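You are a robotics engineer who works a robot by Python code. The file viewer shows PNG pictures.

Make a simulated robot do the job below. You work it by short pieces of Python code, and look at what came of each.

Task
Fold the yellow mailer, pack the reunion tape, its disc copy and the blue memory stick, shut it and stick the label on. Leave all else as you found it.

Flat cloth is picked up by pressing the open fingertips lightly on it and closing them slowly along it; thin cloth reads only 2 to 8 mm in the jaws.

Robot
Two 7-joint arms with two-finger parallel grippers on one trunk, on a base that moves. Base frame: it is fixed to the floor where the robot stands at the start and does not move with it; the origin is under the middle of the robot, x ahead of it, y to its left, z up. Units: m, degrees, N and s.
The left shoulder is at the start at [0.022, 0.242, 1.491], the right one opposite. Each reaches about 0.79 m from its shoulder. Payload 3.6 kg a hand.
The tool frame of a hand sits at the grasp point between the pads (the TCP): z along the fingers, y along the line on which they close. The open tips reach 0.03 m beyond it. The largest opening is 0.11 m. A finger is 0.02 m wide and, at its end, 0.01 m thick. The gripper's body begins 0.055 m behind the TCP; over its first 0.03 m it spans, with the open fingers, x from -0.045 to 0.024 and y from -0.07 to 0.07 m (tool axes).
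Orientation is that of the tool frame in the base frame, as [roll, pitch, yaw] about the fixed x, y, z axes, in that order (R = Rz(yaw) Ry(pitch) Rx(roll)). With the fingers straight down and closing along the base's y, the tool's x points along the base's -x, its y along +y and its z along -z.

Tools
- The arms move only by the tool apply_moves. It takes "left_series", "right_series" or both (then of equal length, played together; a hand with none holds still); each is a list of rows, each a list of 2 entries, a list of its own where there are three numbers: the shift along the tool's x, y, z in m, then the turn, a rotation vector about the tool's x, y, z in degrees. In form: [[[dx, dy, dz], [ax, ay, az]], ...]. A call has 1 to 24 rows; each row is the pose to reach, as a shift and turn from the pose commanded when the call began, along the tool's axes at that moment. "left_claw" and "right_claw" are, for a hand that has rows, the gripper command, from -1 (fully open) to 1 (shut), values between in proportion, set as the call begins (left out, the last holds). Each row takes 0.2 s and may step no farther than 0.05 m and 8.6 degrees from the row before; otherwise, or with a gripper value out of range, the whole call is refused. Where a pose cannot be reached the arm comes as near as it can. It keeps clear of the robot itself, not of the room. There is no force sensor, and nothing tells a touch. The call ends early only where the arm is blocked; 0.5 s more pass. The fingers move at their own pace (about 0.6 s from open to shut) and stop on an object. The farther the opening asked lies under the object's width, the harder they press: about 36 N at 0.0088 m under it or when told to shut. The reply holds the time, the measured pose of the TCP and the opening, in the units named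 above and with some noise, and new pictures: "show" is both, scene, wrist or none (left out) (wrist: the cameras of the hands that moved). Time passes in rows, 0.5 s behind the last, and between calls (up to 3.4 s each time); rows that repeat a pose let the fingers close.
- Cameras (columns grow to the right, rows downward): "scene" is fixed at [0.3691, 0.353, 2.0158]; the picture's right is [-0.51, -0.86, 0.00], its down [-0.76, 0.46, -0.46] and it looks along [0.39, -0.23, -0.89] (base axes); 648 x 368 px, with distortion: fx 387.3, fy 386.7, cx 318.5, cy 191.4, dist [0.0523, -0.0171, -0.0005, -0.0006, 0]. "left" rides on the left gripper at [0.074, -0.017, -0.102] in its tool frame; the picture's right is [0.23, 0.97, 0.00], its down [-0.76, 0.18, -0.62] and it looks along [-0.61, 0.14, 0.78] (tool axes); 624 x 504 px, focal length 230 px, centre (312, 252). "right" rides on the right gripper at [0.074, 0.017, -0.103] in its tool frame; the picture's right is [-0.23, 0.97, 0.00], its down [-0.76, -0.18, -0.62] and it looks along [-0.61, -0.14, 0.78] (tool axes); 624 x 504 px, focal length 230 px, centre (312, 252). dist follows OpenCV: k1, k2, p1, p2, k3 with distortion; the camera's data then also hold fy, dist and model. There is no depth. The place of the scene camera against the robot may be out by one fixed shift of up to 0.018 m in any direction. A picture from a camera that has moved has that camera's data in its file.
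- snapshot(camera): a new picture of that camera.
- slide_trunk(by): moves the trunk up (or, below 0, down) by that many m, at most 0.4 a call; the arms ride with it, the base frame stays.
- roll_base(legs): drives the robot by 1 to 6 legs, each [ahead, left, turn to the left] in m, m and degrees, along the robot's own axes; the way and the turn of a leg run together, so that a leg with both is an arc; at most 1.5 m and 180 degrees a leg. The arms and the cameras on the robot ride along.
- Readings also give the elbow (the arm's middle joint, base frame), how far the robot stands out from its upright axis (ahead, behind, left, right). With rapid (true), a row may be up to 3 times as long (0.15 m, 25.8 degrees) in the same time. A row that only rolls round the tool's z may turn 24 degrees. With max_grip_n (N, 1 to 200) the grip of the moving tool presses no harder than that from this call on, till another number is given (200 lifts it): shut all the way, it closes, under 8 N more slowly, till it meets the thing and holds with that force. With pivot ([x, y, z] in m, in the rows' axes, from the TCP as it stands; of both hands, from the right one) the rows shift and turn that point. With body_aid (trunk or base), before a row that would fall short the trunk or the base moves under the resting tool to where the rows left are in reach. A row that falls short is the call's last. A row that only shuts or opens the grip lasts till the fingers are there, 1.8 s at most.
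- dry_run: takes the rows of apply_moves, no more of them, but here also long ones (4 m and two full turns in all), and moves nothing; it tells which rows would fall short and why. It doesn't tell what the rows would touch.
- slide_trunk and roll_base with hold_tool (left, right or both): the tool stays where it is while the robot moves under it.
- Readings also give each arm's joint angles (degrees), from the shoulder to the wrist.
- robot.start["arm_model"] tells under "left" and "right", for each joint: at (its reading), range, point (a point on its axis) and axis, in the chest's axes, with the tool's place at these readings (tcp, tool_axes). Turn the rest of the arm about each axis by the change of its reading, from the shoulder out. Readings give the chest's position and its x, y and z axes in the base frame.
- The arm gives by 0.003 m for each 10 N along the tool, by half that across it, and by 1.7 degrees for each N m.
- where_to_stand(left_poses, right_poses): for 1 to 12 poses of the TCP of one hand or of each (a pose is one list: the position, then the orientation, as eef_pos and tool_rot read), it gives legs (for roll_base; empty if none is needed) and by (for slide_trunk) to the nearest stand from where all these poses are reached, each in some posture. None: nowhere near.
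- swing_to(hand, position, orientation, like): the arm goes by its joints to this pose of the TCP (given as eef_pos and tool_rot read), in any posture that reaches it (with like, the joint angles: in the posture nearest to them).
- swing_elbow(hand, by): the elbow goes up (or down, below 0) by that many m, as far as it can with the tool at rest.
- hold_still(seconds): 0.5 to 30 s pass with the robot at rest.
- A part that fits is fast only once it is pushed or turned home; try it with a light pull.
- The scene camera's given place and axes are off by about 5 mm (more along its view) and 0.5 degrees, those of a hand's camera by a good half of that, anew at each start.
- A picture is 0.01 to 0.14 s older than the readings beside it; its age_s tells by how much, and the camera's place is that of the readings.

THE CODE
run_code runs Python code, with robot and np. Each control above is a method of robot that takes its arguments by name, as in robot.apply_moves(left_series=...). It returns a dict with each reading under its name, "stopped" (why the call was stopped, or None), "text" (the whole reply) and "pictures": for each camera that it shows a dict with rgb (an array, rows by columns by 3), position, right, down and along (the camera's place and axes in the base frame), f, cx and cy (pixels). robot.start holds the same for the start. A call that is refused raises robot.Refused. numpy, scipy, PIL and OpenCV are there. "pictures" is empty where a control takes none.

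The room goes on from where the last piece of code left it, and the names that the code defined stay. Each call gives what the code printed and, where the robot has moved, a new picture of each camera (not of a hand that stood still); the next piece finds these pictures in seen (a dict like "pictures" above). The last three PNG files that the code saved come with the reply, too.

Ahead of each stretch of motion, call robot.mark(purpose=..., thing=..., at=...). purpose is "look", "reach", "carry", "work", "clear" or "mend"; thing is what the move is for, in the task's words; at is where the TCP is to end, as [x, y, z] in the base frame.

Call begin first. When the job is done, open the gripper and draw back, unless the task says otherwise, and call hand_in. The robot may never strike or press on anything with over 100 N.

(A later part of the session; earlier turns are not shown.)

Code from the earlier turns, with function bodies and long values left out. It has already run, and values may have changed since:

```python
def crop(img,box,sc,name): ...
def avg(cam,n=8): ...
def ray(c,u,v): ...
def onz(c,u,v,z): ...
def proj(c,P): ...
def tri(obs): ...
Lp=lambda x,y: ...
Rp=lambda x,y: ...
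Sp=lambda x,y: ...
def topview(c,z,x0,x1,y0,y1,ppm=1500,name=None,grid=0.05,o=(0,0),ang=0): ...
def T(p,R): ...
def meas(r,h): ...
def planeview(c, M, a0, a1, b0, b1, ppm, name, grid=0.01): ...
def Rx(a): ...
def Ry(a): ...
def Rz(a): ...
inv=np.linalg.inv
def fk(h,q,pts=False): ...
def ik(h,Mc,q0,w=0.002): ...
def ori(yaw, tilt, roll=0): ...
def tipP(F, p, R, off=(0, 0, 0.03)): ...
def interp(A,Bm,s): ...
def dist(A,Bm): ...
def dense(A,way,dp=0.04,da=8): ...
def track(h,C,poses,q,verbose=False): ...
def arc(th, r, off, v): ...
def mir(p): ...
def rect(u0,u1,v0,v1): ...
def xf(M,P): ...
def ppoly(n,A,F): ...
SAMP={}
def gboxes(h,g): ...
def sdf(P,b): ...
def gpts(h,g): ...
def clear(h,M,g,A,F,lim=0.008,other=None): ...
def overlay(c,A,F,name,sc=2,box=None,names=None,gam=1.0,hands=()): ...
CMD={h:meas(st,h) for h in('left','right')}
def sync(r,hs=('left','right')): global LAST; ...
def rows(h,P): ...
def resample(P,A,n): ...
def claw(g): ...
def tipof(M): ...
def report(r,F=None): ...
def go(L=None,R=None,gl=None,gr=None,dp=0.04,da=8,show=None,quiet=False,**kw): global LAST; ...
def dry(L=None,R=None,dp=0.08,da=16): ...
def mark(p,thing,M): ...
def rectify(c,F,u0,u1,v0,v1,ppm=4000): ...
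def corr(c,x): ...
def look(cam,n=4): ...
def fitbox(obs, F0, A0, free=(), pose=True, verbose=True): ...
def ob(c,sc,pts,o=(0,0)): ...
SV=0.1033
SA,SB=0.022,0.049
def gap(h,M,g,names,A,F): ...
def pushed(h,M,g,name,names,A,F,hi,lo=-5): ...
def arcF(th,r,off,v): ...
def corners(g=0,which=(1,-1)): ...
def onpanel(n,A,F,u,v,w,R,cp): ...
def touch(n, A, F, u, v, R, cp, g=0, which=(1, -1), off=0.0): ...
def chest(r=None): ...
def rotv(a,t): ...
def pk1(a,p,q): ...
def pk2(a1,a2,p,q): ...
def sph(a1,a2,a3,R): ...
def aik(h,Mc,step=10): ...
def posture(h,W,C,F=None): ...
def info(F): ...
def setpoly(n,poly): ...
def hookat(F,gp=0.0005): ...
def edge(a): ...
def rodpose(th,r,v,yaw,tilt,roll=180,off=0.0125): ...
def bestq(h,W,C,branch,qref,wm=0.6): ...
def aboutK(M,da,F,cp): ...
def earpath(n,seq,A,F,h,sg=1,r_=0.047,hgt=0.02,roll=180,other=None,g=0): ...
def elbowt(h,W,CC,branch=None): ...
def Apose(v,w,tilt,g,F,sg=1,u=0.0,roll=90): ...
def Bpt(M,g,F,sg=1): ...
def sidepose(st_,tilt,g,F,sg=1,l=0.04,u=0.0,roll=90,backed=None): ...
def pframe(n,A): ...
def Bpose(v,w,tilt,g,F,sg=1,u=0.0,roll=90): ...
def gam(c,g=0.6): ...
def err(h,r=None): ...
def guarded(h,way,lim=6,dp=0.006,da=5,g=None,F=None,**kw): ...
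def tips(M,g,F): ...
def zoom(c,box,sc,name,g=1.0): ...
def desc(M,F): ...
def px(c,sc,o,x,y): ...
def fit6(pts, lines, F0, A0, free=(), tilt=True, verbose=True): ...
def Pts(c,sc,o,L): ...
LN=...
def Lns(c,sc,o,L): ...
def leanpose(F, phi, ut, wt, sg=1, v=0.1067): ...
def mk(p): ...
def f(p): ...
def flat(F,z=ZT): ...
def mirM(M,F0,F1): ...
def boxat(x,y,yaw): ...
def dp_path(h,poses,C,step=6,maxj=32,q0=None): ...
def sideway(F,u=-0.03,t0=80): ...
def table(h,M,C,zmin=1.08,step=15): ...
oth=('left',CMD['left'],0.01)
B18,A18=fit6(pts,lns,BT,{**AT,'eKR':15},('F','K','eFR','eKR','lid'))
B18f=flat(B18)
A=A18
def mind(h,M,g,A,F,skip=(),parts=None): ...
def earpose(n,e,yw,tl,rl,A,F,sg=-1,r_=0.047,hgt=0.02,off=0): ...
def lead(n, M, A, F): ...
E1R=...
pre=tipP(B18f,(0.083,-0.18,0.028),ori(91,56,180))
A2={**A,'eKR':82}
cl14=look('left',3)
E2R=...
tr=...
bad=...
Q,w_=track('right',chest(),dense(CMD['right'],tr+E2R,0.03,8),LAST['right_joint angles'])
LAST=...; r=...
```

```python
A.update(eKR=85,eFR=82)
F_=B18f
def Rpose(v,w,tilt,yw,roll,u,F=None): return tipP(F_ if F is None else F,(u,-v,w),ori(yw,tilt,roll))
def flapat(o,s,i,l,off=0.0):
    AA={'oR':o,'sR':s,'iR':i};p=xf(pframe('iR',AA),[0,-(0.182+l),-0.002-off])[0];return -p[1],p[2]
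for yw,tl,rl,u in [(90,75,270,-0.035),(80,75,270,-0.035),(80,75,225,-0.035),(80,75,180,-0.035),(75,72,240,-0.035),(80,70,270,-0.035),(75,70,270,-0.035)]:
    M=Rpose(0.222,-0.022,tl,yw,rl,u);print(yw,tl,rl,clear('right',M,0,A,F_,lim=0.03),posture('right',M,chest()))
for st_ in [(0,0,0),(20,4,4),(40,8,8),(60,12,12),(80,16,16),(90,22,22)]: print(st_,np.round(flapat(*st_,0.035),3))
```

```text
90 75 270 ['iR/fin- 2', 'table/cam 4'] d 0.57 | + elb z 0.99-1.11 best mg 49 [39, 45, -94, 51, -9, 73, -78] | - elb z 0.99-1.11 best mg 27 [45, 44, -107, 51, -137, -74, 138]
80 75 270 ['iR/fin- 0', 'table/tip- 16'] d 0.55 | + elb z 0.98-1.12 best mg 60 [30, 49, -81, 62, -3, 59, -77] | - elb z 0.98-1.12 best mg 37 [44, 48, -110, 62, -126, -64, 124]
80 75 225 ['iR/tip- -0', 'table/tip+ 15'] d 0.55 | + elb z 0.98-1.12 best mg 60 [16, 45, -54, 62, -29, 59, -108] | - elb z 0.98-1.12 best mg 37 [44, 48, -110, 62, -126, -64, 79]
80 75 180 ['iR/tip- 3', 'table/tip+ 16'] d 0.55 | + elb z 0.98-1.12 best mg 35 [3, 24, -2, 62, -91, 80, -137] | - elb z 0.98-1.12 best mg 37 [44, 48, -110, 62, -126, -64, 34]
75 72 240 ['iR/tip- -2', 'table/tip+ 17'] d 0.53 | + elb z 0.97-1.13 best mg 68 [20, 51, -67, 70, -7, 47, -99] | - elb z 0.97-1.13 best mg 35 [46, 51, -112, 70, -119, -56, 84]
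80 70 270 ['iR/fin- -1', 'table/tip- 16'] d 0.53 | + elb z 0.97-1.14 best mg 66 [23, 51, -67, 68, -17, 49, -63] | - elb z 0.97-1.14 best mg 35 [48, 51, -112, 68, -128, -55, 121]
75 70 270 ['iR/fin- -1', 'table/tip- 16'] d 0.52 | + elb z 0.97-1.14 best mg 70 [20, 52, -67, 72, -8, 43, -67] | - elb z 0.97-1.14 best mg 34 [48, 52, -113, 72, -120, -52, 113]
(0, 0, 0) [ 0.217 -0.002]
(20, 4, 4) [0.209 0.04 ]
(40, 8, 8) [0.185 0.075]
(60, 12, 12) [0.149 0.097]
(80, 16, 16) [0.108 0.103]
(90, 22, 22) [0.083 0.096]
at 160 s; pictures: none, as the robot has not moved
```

```python
def Vpose(v,w,tilt,phi,g,u,F=None):
    # right wall; outer finger's leading tip corner at (u,-v,w); tilt about the wall's line, lean phi towards the lid
    R=Rx(tilt)@ori(0,phi,180);s=np.sign((R@[0,1,0])@np.array([0,np.cos(np.radians(tilt)),np.sin(np.radians(tilt))]))
    return tipP(F_ if F is None else F,(u,-v,w),R,(-0.009 if phi>2 else 0,-s*g/2,0.029))
def Spose(st_,tilt,phi,g,u,l,F=None):
    AA={'oR':st_[0],'sR':st_[1],'iR':st_[2]};R=Rx(tilt)@ori(0,phi,180);s=np.sign((R@[0,1,0])@np.array([0,np.cos(np.radians(tilt)),np.sin(np.radians(tilt))]))
    return touch('iR',AA,F_ if F is None else F,u,-(0.182+l),R,np.array([0,s*(g/2+0.001),0.029]),g,(s,))
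def state(M,g,F=None,o=90):
    # inner wall angle for a V pose
    for a in np.arange(10,100,1.):
        AA={**A,'oR':o,'sR':a,'iR':a}
        P=xf(inv(M)@(F_ if F is None else F)@pframe('iR',AA),SAMP['iR']);G=gboxes('right',g)
        X=inv((F_ if F is None else F)@pframe('iR',AA))@M
        s=1 if xf(inv(F_)@M,[0,1,0])[0][1]+xf(inv(F_)@M,[0,1,0])[0][2]>xf(inv(F_)@M,[0,-1,0])[0][1]+xf(inv(F_)@M,[0,-1,0])[0][2] else -1
        if xf(X,corners(g,(s,)))[:,2].max()<-0.002: return AA
    return AA
out=[tipP(F_,(-0.014,-0.125,0.026),ori(94,48,180)),tipP(F_,(-0.028,-0.20,0.036),ori(88,58,205)),tipP(F_,(-0.042,-0.262,0.018),ori(82,68,245)),tipP(F_,(-0.044,-0.262,-0.018),ori(80,74,265)),tipP(F_,(-0.038,-0.224,-0.029),ori(80,75,270))]
print('way out',[(desc(M,F_)[:30],c) for M in dense(CMD['right'],out,0.012,8) for c in [clear('right',M,0,A,F_)] if c])
ph1=[]
for st_,tl,l,u in [((12,3,3),75,0.038,-0.036),((32,6,6),75,0.036,-0.032),((52,10,10),74,0.034,-0.026)]:
    M=Spose(st_,tl,10,0,u,l);ph1.append(M);print(st_,desc(M,F_),clear('right',M,0,{**A,'oR':st_[0],'sR':st_[1],'iR':st_[2]},F_))
ph1b=[]
for st_,tl,l,u in [((70,14,14),73,0.030,-0.02),((86,20,20),70,0.030,-0.015)]:
    M=Spose(st_,tl,11,0.056,u,l);ph1b.append(M);print(st_,desc(M,F_),tips(M,0.056,F_),clear('right',M,0.056,{**A,'oR':st_[0],'sR':st_[1],'iR':st_[2],'eFR':88,'eKR':88},F_))
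A.update(eKR=91,eFR=91)
ph2=[]
for v,w,tl,phi,g,u in [(0.114,0.037,60,12,0.056,-0.014),(0.1135,0.036,45,14,0.056,-0.011),(0.1135,0.035,32,16,0.054,-0.008),(0.1135,0.033,20,19,0.046,-0.004),(0.1135,0.028,8,25,0.034,0.004),(0.114,0.022,0,32,0.022,0.014),(0.114,0.016,0,40,0.02,0.026)]:
    M=Vpose(v,w,tl,phi,g,u);ph2.append(M);AA=state(M,g);print(tl,phi,AA['sR'],desc(M,F_),clear('right',M,g,AA,F_,other=oth))
ALL=out+ph1+ph1b+ph2
P=dense(CMD['right'],ALL,0.02,5)
Q,w_=track('right',chest(),P,LAST['right_joint angles']);print(w_)
for M,q in list(zip(P,Q))[::3]: print(desc(M,F_)[:45],q.round().astype(int))
```

```text
way out [('tip [-0.029 -0.083  0.02 ] til', ['eFR/fin+ -8']), ('tip [-0.025 -0.094  0.022] til', ['eFR/fin+ -6']), ('tip [-0.021 -0.104  0.023] til', ['eFR/tip+ -5']), ('tip [-0.018 -0.115  0.025] til', ['eFR/tip+ -5']), ('tip [-0.014 -0.125  0.026] til', ['eFR/tip+ 0']), ('tip [-0.038 -0.224 -0.029] til', ['iR/fin- 6'])]
(12, 3, 3) tip [-0.036 -0.219  0.016] tilt 75 head 80 xaxis [ 0.98 -0.17  0.04] ['iR/tip- -1']
(32, 6, 6) tip [-0.032 -0.202  0.055] tilt 75 head 80 xaxis [ 0.98 -0.17  0.04] ['iR/tip- -1']
(52, 10, 10) tip [-0.026 -0.169  0.086] tilt 74 head 80 xaxis [ 0.98 -0.17  0.05] ['iR/tip- -0']
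(70, 14, 14) tip [-0.02  -0.14   0.069] tilt 73 head 79 xaxis [ 0.98 -0.18  0.06] [array([-0.0198, -0.1479,  0.0426]), array([-0.0198, -0.1316,  0.0962])] ['iR/tip- -1']
(86, 20, 20) tip [-0.015 -0.105  0.069] tilt 70 head 78 xaxis [ 0.98 -0.18  0.07] [array([-0.0148, -0.115 ,  0.0424]), array([-0.0148, -0.0958,  0.0951])] ['eFR/tip+ 3', 'oR/tip+ 1', 'iR/tip- -1']
60 12 27.0 tip [-0.005 -0.101  0.062] tilt 61 head 76 xaxis [ 0.98 -0.18  0.1 ] ['eFR/tip+ 6', 'oR/tip+ 2', 'iR/tip- -1']
45 14 40.0 tip [-0.002 -0.095  0.057] tilt 47 head 71 xaxis [ 0.97 -0.17  0.17] ['eFR/tip+ 5', 'oR/tip+ 2', 'iR/tip- -1']
32 16 49.0 tip [ 0.001 -0.091  0.051] tilt 35 head 62 xaxis [ 0.96 -0.15  0.23] ['eFR/tip+ 6', 'eKR/tip+ 7', 'oR/tip+ 2', 'iR/tip- -0']
20 19 60.0 tip [ 0.005 -0.093  0.043] tilt 27 head 45 xaxis [ 0.95 -0.11  0.31] ['eFR/tip+ 6', 'eKR/tip+ 7', 'oR/tip+ 2', 'iR/tip- -1']
8 25 74.0 tip [ 0.013 -0.097  0.033] tilt 26 head 17 xaxis [ 0.91 -0.06  0.42] ['eKR/tip+ 6', 'oR/tip+ 2', 'sR/fin+ 7', 'iR/tip- 0']
0 32 84.0 tip [ 0.022 -0.103  0.026] tilt 32 head -0 xaxis [0.85 0.   0.53] ['eFR/tip+ 7', 'eKR/tip+ 6', 'oR/fin+ 3', 'sR/fin+ 2', 'iR/tip- -0']
0 40 86.0 tip [ 0.034 -0.104  0.021] tilt 40 head -0 xaxis [0.77 0.   0.64] ['F/body 6', 'eFR/body -2', 'eKR/tip+ 6', 'oR/body -4', 'sR/body -5', 'iR/body -5']
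2.626633317917073e-05
tip [-0.026 -0.09   0.021] tilt 45 head 98 xa [ 47  43 -77  84 -91  43 -75]
tip [-0.016 -0.136  0.027] tilt 50 head 93 xa [ 40  49 -70  85 -80  41 -82]
tip [-0.022 -0.168  0.032] tilt 54 head 91 xa [ 33  54 -64  87 -70  41 -82]
tip [-0.028 -0.2    0.036] tilt 58 head 88 xa [ 25  57 -58  88 -59  40 -82]
tip [-0.033 -0.22   0.03 ] tilt 62 head 87 xa [ 20  58 -54  84 -50  44 -81]
tip [-0.038 -0.241  0.024] tilt 65 head 85 xa [ 15  58 -51  81 -42  47 -79]
tip [-0.042 -0.262  0.018] tilt 68 head 82 xa [ 11  58 -49  79 -34  50 -75]
tip [-0.043 -0.262 -0.004] tilt 72 head 81 xa [ 12  53 -50  69 -32  57 -72]
tip [-0.042 -0.249 -0.022] tilt 74 head 80 xa [ 13  48 -52  62 -30  62 -67]
tip [-0.037 -0.222 -0.014] tilt 75 head 80 xa [ 15  47 -52  65 -30  57 -62]
tip [-0.034 -0.213  0.029] tilt 75 head 80 xa [ 13  53 -51  78 -27  49 -57]
tip [-0.03  -0.191  0.065] tilt 75 head 80 xa [ 15  56 -51  88 -26  40 -50]
tip [-0.023 -0.155  0.077] tilt 74 head 79 xa [ 20  55 -55  91 -27  32 -42]
tip [-0.015 -0.105  0.069] tilt 70 head 78 xa [ 30  50 -65  91 -30  21 -32]
tip [-0.005 -0.101  0.062] tilt 61 head 76 xa [ 49  52 -88  94 -30   7 -17]
tip [-0.003 -0.096  0.058] tilt 50 head 72 xa [  75   47 -120   99  -14  -10  -10]
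tip [-0.    -0.092  0.052] tilt 39 head 65 xa [  92   34 -140  102    6  -22   -9]
tip [ 0.004 -0.092  0.045] tilt 30 head 51 xa [  97   24 -145  102   32  -32  -20]
tip [ 0.01  -0.096  0.036] tilt 26 head 26 xa [  97   16 -145   99   51  -45  -27]
tip [ 0.019 -0.101  0.028] tilt 30 head 5 xax [  94   10 -145   95   59  -58  -27]
tip [ 0.034 -0.104  0.021] tilt 40 head -0 xa [  89    8 -145   92   55  -72  -18]
at 160 s; pictures: none, as the robot has not moved
```

```python
print(len(ALL))
print(robot.dry_run(right_series=rows('right',ALL))['text'])
```

```text
17
every row is in reach
at 160 s; pictures: scene
```

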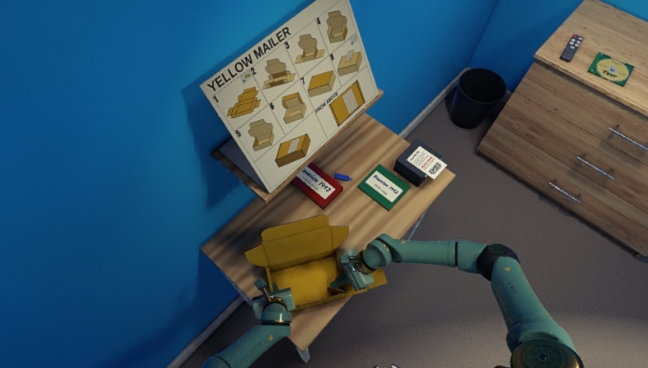

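```python
mark('reach','mailer right side wall',out[4])
r=go(R=out[:4],gr=0.0,dp=0.04,da=8.5)
cr15=look('right',3);cl15=look('left',3)
A.update(eKR=85,eFR=82)
overlay(cr15,A,B18,'r.png',sc=2,gam=0.7)
overlay(cl15,A,B18,'l.png',sc=3,box=(270,40,624,440),gam=0.7)
```

```text
left tip [0.0188 0.1115 0.021 ] err mm [-0.   2.3 -2.8] deg 0.4 w 0.0088 q [  78.   15. -125.   80.   35.  -46.  -71.] elb t 0.40 z 1.19
right tip [-0.0432 -0.2604 -0.0202] err mm [ 0.8  1.6 -2.2] deg 0.2 w 0.0002 q [ 12.  48. -50.  62. -31.  63. -69.] elb t -0.27 z 1.07
t 163.1 stopped None
at 163 s; pictures: scene, right, r.png, l.png
```

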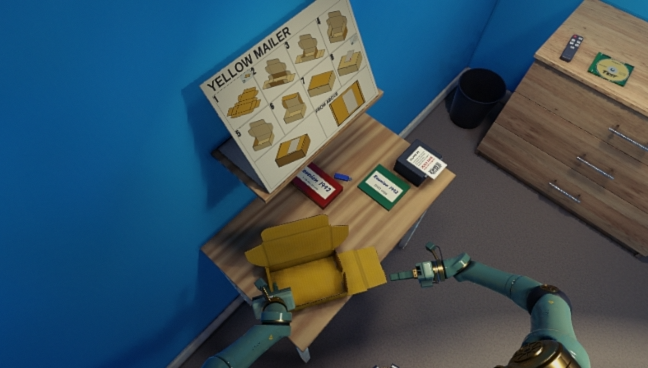

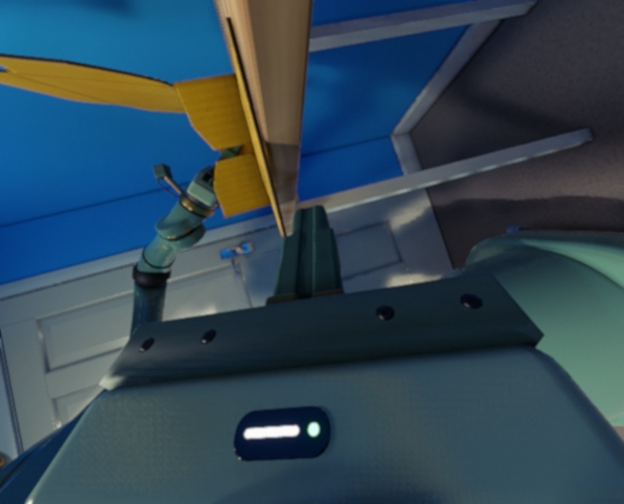

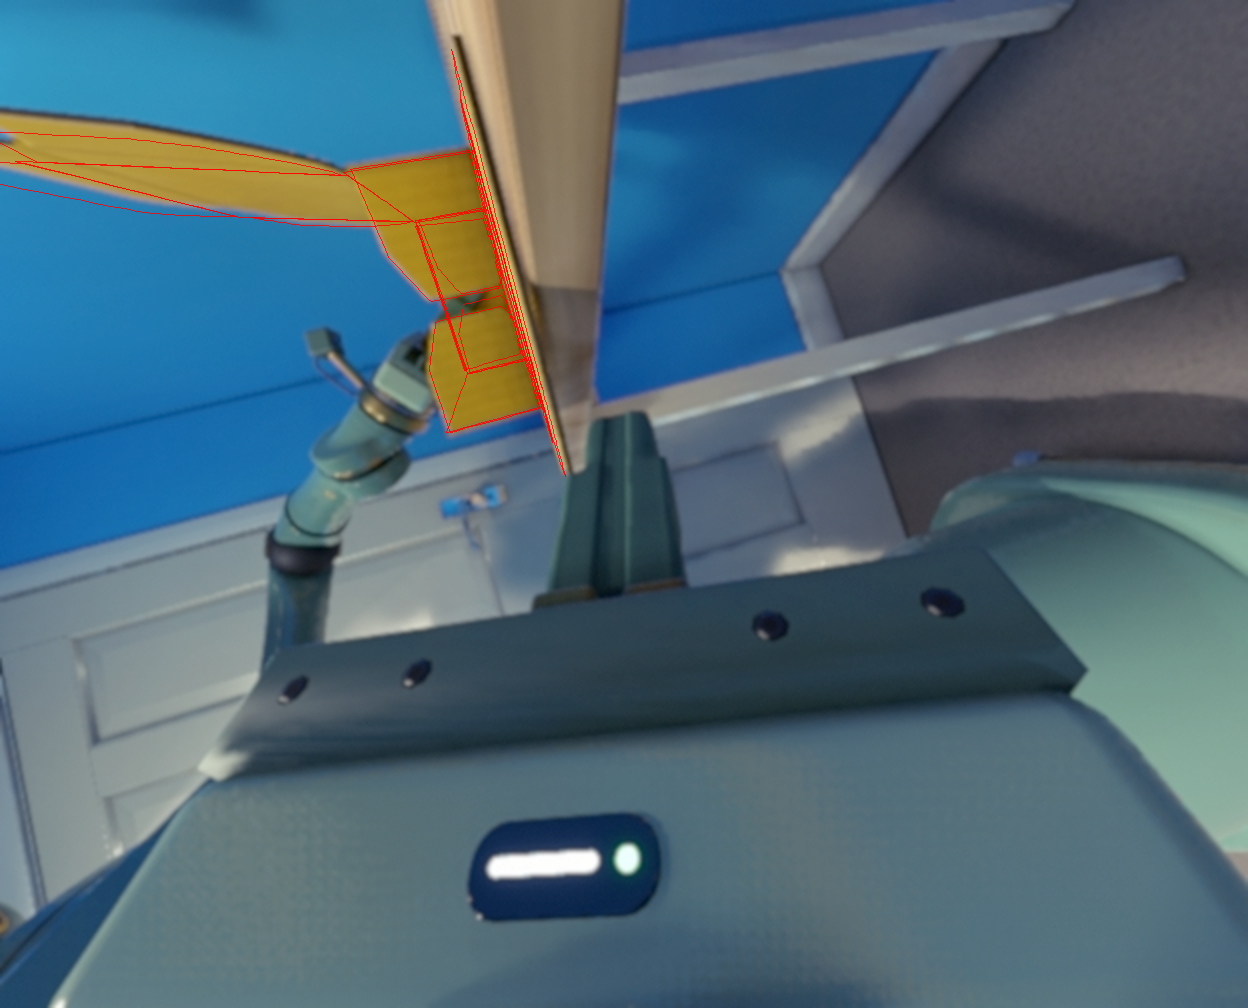

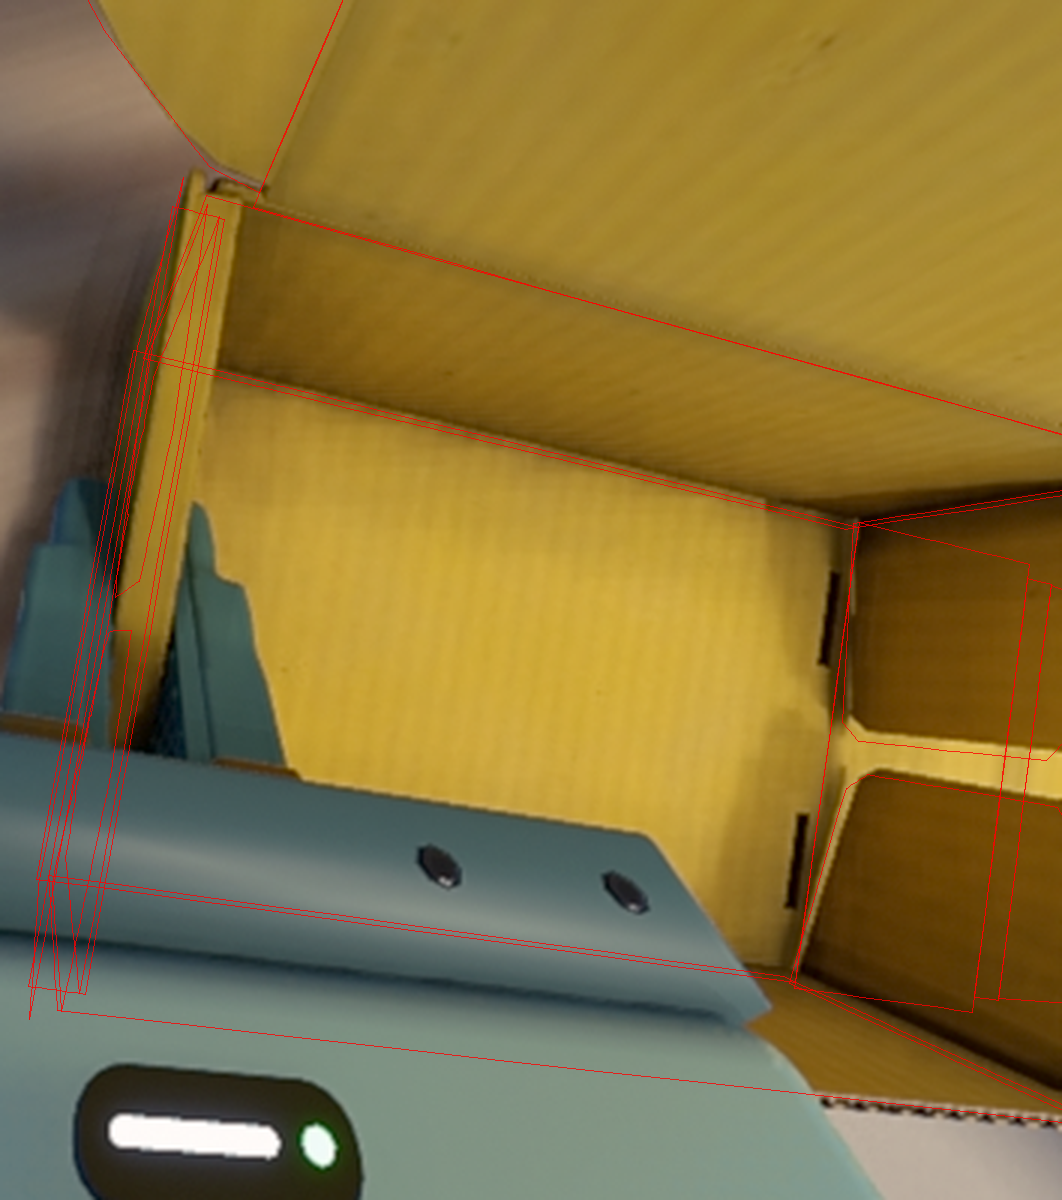

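```python
mark('work','mailer right side wall',ph1[2])
r=go(R=[out[4]]+ph1[:2],gr=0.0,dp=0.02,da=8)
cr16=look('right',3);cl16=look('left',3)
AA={**A,'oR':32,'sR':6,'iR':6,'eKR':88,'eFR':88}
overlay(cr16,AA,B18,'r.png',sc=3,box=(100,0,420,320),gam=0.7)
zoom(cl16,(480,160,624,420),4.5,'l.png',0.6)
```

```text
left tip [0.0186 0.1117 0.0207] err mm [-0.3  2.5 -3.1] deg 0.6 w 0.0089 q [  78.   15. -125.   80.   35.  -46.  -71.] elb t 0.40 z 1.19
right tip [-0.0311 -0.201   0.0518] err mm [ 0.7  0.9 -3.6] deg 0.3 w 0.0002 q [ 15.  55. -51.  83. -26.  44. -53.] elb t -0.30 z 1.09
t 165.3 stopped None
at 165 s; pictures: scene, right, r.png, l.png
```

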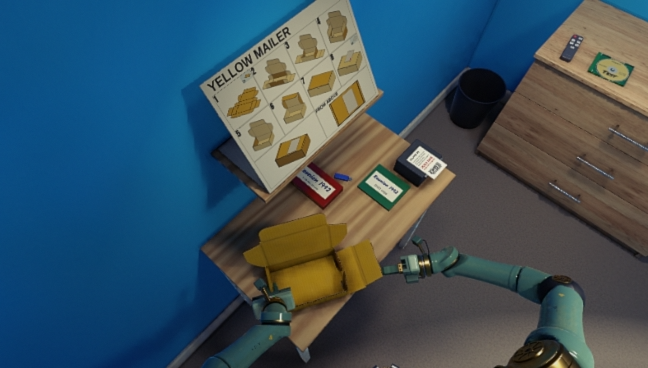

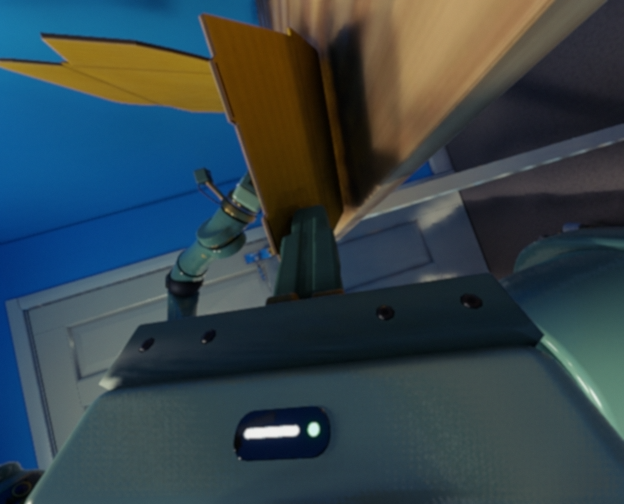

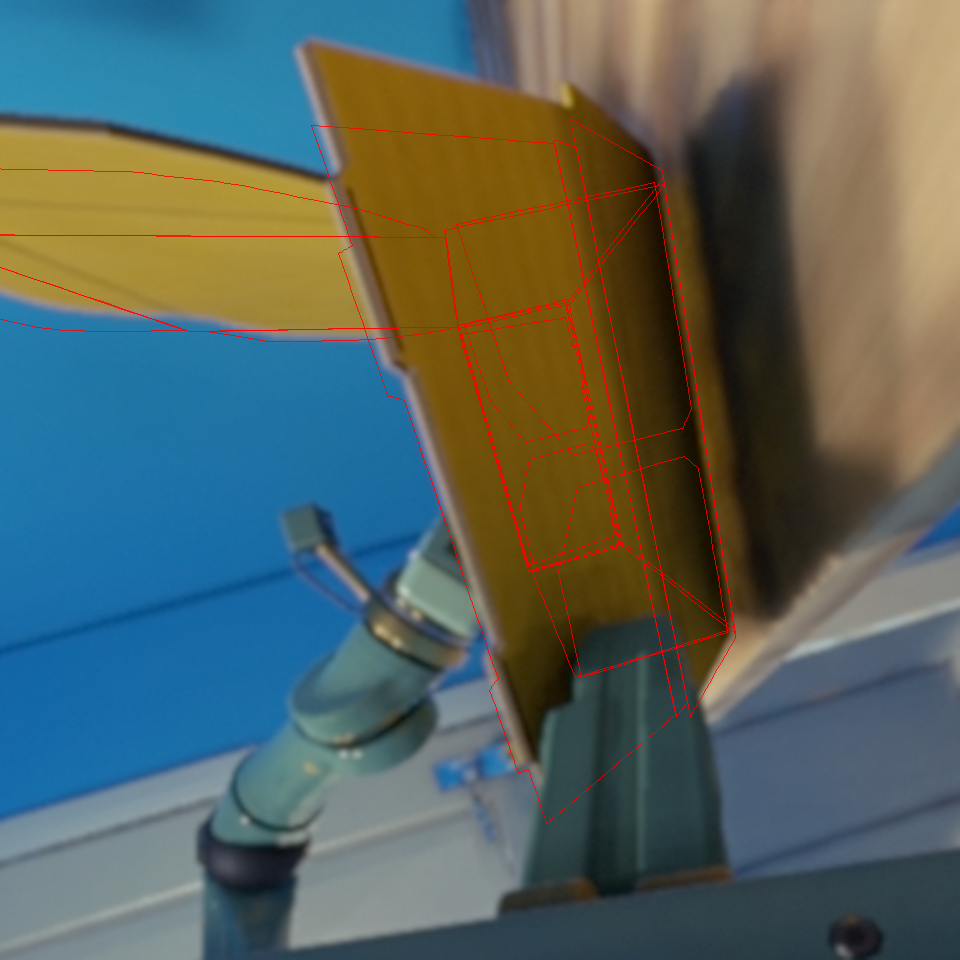

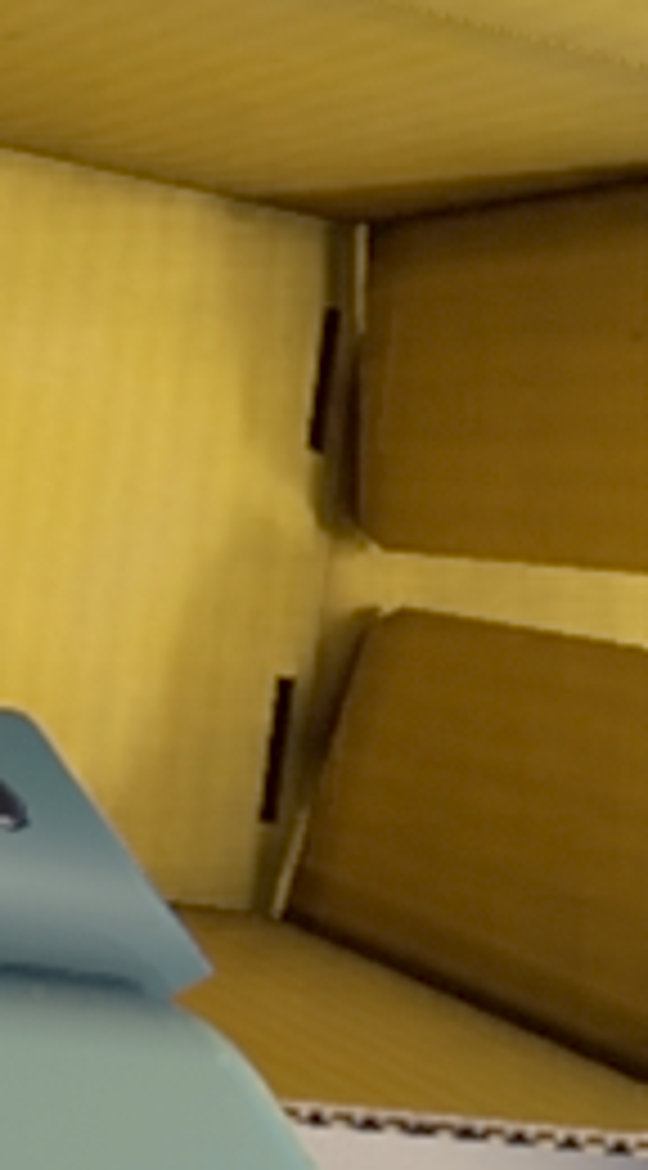

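```python
pts=Pts(cr16,3,(100,0),[(303,45,'iR',(0.06,-0.241,-0.001)),(570,84,'oR',(0.0685,-0.173,-0.001)),(390,365,'iR',(0.026,-0.244,-0.001)),(333,177,'iR',(0.045,-0.244,-0.001)),(487,655,'iR',(-0.026,-0.244,-0.001))])+Pts(cl16,4.5,(480,160),[(332,310,'base',(SB,-SV,0)),(316,450,'base',(SA,-SV,0)),(285,678,'base',(-SA,-SV,0)),(268,822,'base',(-SB,-SV,0)),(360,528,'eKR',(0.0695,-0.165,0)),(372,620,'eFR',(-0.0695,-0.165,0))])
lns=Lns(cl16,4.5,(480,160),[(0,148,'Kc'),(330,218,'Kc')])
LN['Rc']=('base',(-.06,-0.1105,-0.0025),(.06,-0.1105,-0.0025))
lns+=Lns(cr16,3,(100,0),[(668,200,'Rc'),(728,600,'Rc')])
# the left wall is fixed in the left hand
pts+=[(cl16,proj(cl16,xf(B18,[0.066,0.10,0]))[0],'base',np.array([0.066,0.10,0])),(cl16,proj(cl16,xf(B18,[0.0,0.10,0.06]))[0],'base',np.array([0.0,0.10,0.06]))]
B19,A19=fit6(pts,lns,B18f,AA,('oR','iR','eKR','eFR'))
overlay(cr16,A19,B19,'r.png',sc=3,box=(100,0,420,320),gam=0.7)
```

```text
shift mm [ 3.  -1.6  1.4] yaw/rx/ry [ 1.02 -1.79  0.23] {'oR': 24.9, 'iR': 10.3, 'eKR': 82.6, 'eFR': 79.3} res [-1.  -0.1 -0.5 -3.4 -1.8 -6.9 -0.9  3.   3.   4.3 -0.5  1.6 -1.2  1.4 -1.3  1.5 -1.9  1.1 -0.   0.6 -1.3  3.3  0.7 -1.1 -0.3 -1.2  1.4  1.8  3.4  0.4]
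at 165 s; pictures: r.png
```

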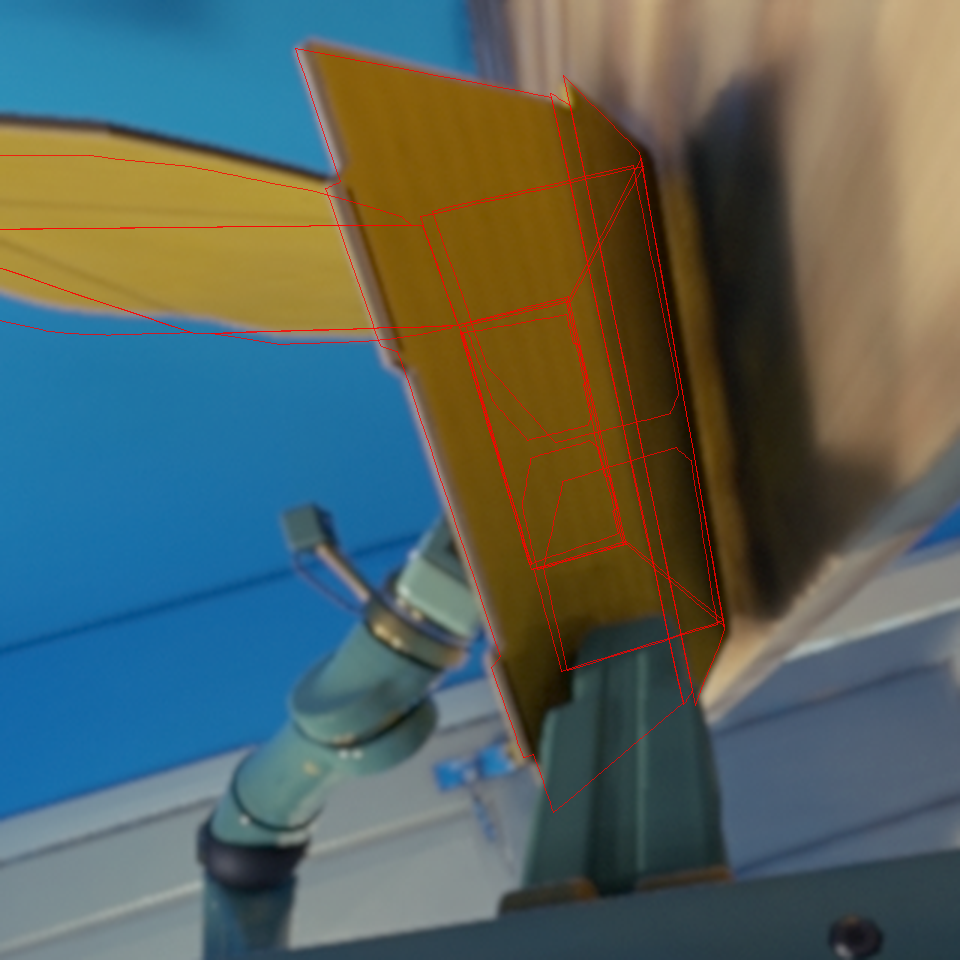

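```python
r=go(R=[ph1[2]],gr=0.0,dp=0.015,da=8)
cr17=look('right',3);cl17=look('left',3)
AA={**A,'oR':46,'sR':10,'iR':14,'eKR':88,'eFR':88}
overlay(cr17,AA,B19,'r.png',sc=3,box=(100,0,420,320),gam=0.7)
zoom(cl17,(480,160,624,420),4.5,'l.png',0.6)
```

```text
left tip [0.0186 0.1114 0.0211] err mm [-0.3  2.2 -2.7] deg 0.6 w 0.0089 q [  79.   15. -125.   80.   35.  -46.  -71.] elb t 0.40 z 1.19
right tip [-0.0246 -0.1694  0.0824] err mm [ 1.2 -0.1 -3.2] deg 0.3 w 0.0002 q [ 19.  57. -54.  92. -27.  34. -43.] elb t -0.30 z 1.11
t 167.0 stopped None
at 167 s; pictures: scene, right, r.png, l.png
```

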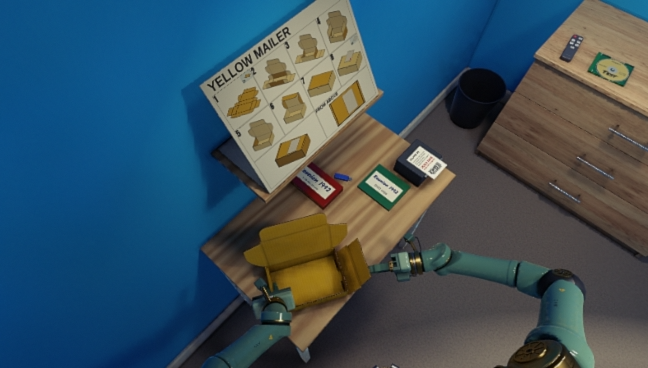

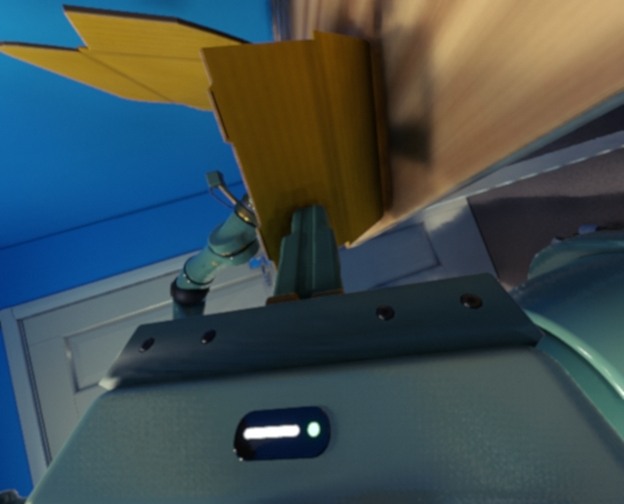

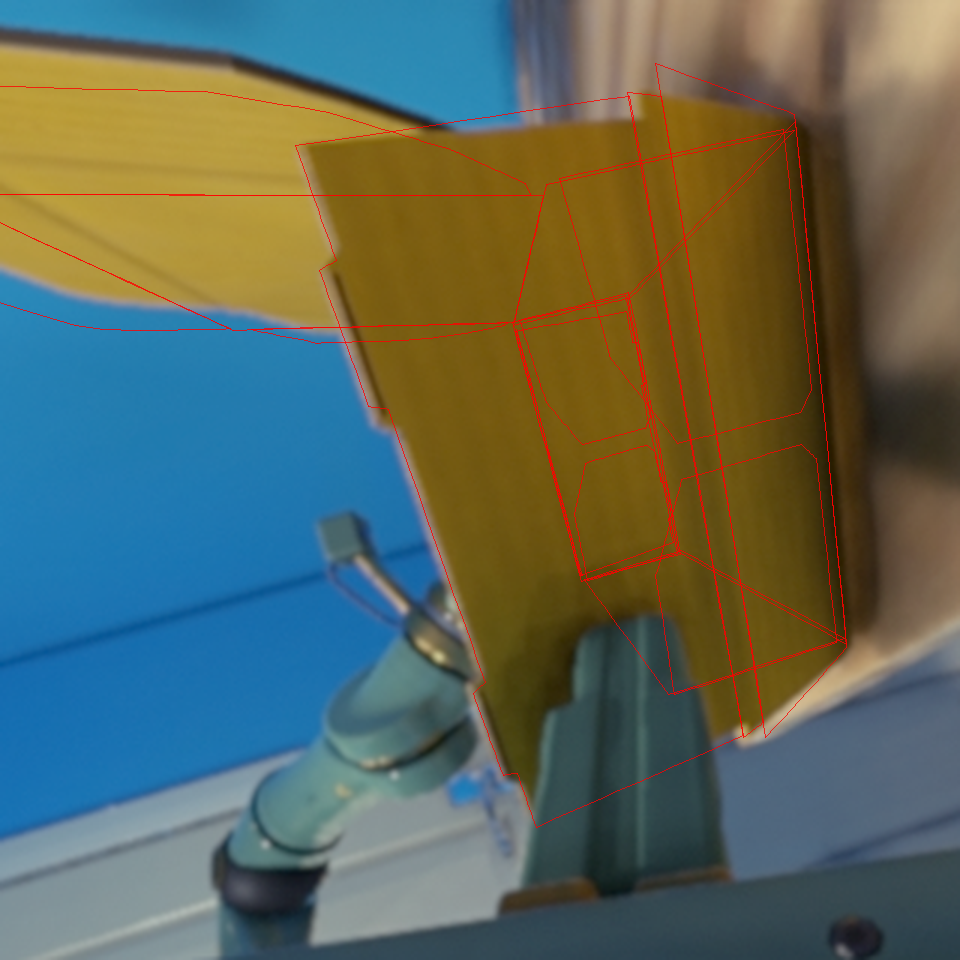

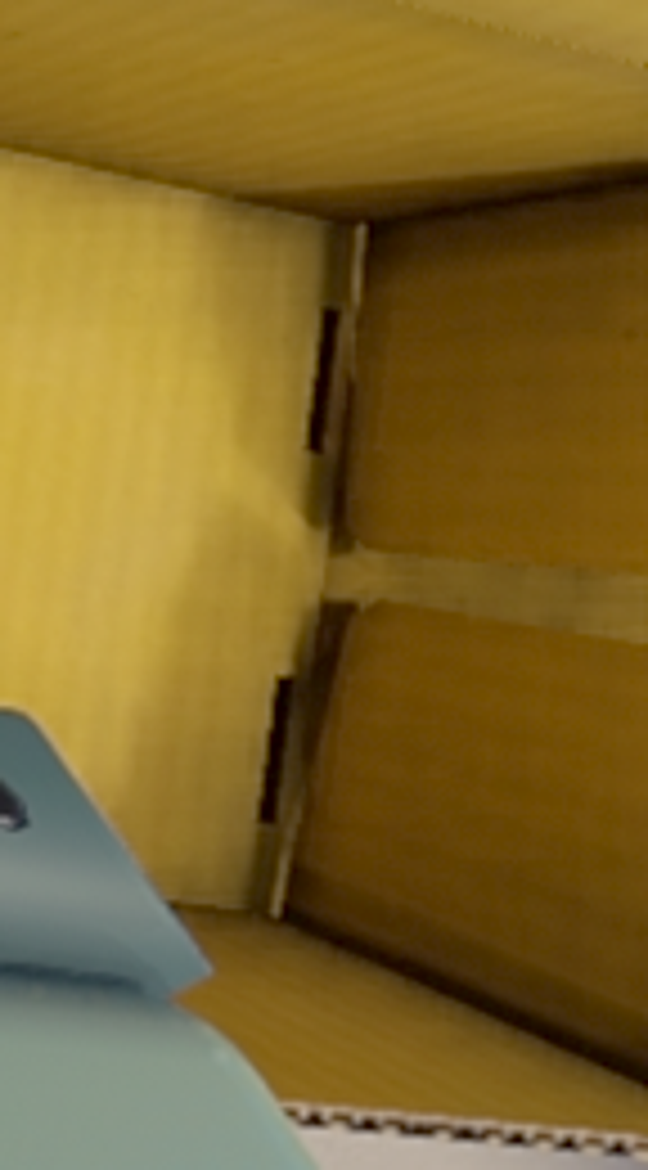

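```python
pa=Spose((64,12,12),74,10,0,-0.022,0.012)
print(desc(pa,F_),tips(pa,0.056,F_))
mark('work','mailer right side wall',ph2[2])
r=go(R=[pa],gr=0.0,dp=0.015,da=8,quiet=True)
r=go(R=ph1b+ph2[:2],gr=0.056,dp=0.014,da=5)
cr18=look('right',3);cl18=look('left',3)
AA={**A,'oR':90,'sR':40,'iR':40,'eKR':90,'eFR':90}
overlay(cr18,AA,B18,'r.png',sc=3,box=(100,0,420,320),gam=0.7)
overlay(cl18,AA,B18,'l.png',sc=3,box=(400,120,624,440),gam=0.7)
```

```text
tip [-0.022 -0.144  0.075] tilt 74 head 80 xaxis [ 0.98 -0.17  0.05] [array([-0.0218, -0.1522,  0.048 ]), array([-0.0218, -0.1368,  0.1019])]
left tip [0.0193 0.1098 0.0207] err mm [ 0.4  0.6 -3.1] deg 0.7 w 0.0088 q [  78.   15. -125.   80.   35.  -47.  -71.] elb t 0.40 z 1.18
right tip [ 0.0003 -0.0914  0.0555] err mm [ 2.3  3.2 -1.2] deg 0.2 w 0.0563 q [  83.   42. -130.  100.  -14.  -15.   -1.] elb t -0.29 z 1.22
t 170.4 stopped None
at 170 s; pictures: scene, right, r.png, l.png
```

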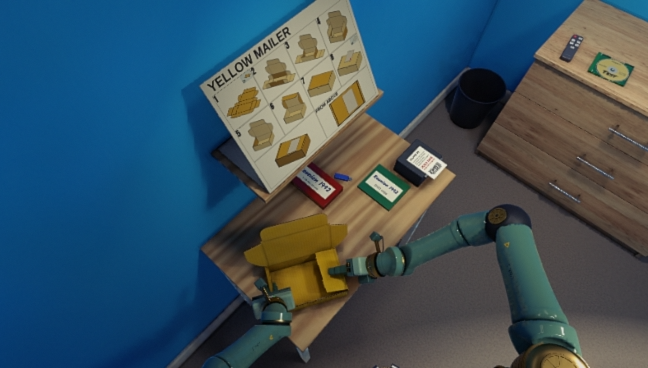

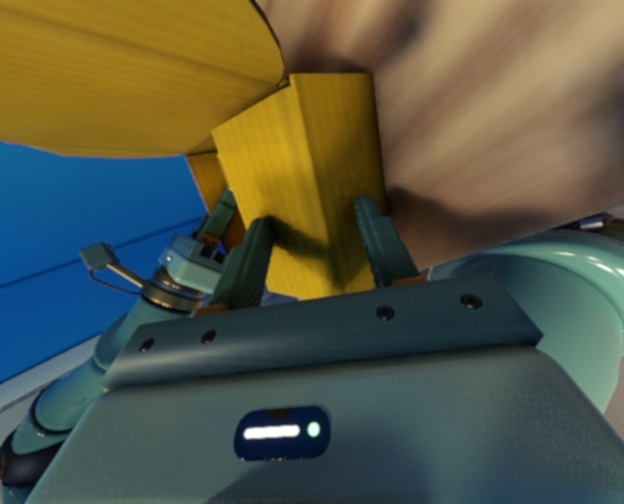

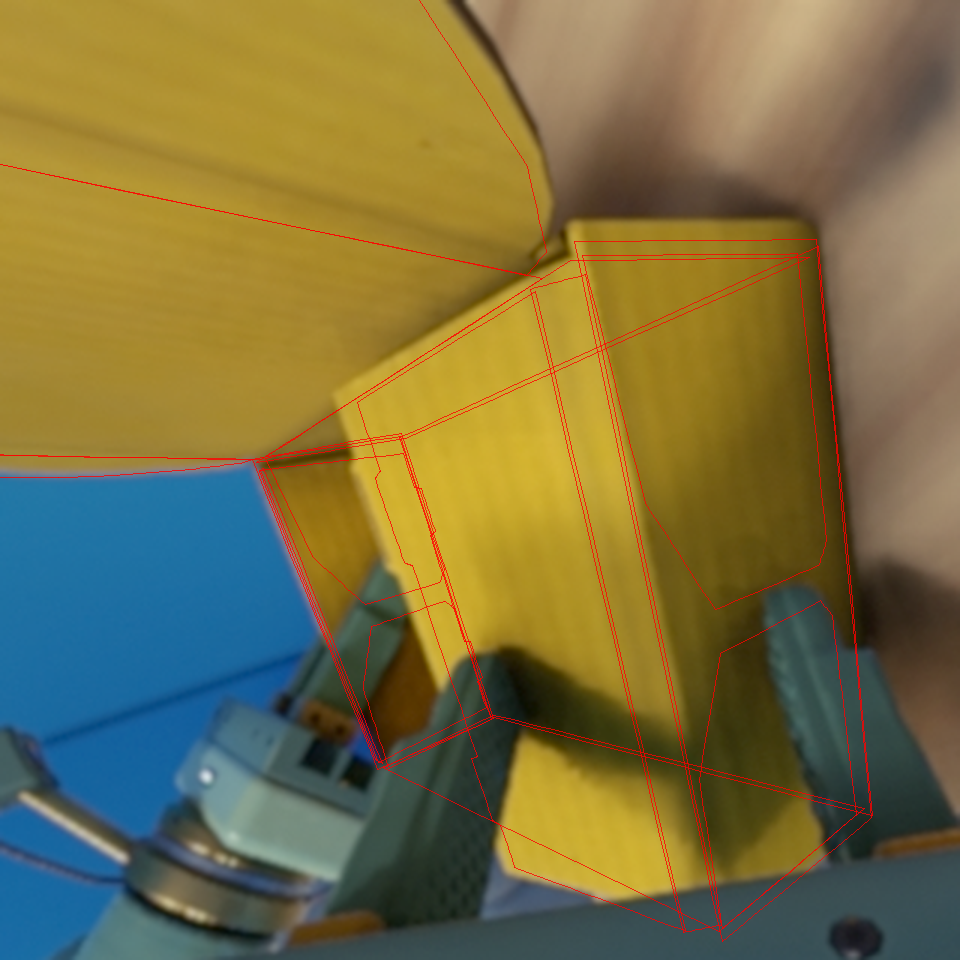

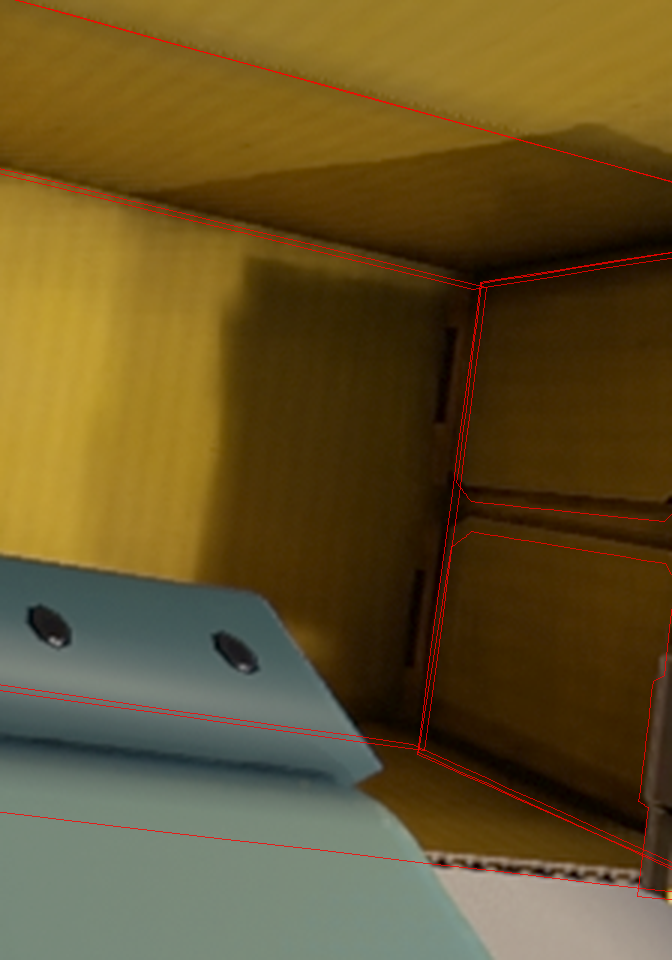

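```python
Fc=F_@T([0.001,-0.0015,0],Rz(0.7))
ph2=[Vpose(v,w,tl,phi,g,u,Fc) for v,w,tl,phi,g,u in [(0.114,0.037,60,12,0.056,-0.014),(0.1135,0.036,45,14,0.056,-0.011),(0.1135,0.036,32,16,0.054,-0.009),(0.1135,0.034,20,19,0.046,-0.005),(0.1135,0.029,8,25,0.034,0.003),(0.114,0.023,0,32,0.022,0.012),(0.114,0.017,0,40,0.02,0.024)]]
mark('work','mailer right inner wall',ph2[3])
r=go(R=[ph2[2]],gr=0.052,dp=0.01,da=4.5,quiet=True);e=err('right');print(e.round(1))
if np.linalg.norm(e)<7:
    r=go(R=[ph2[3]],gr=0.046,dp=0.01,da=4.5,max_grip_n=12)
cr19=look('right',3);cl19=look('left',3)
AA={**A,'oR':90,'sR':60,'iR':58,'eKR':90,'eFR':90}
overlay(cr19,AA,Fc,'r.png',sc=3,box=(100,0,420,320),gam=0.7)
overlay(cl19,AA,Fc,'l.png',sc=3,box=(400,120,624,440),gam=0.7)
```

```text
[ 1.5  1.9 -1.3]
left tip [0.0176 0.1076 0.0203] err mm [-1.3 -1.6 -3.5] deg 0.4 w 0.0088 q [  78.   15. -125.   80.   34.  -47.  -71.] elb t 0.41 z 1.18
right tip [ 0.0085 -0.092   0.0412] err mm [ 2.5  2.1 -2.5] deg 0.2 w 0.0457 q [  98.   20. -147.  100.   38.  -34.  -22.] elb t -0.21 z 1.28
t 172.5 stopped None
at 172 s; pictures: scene, right, r.png, l.png
```

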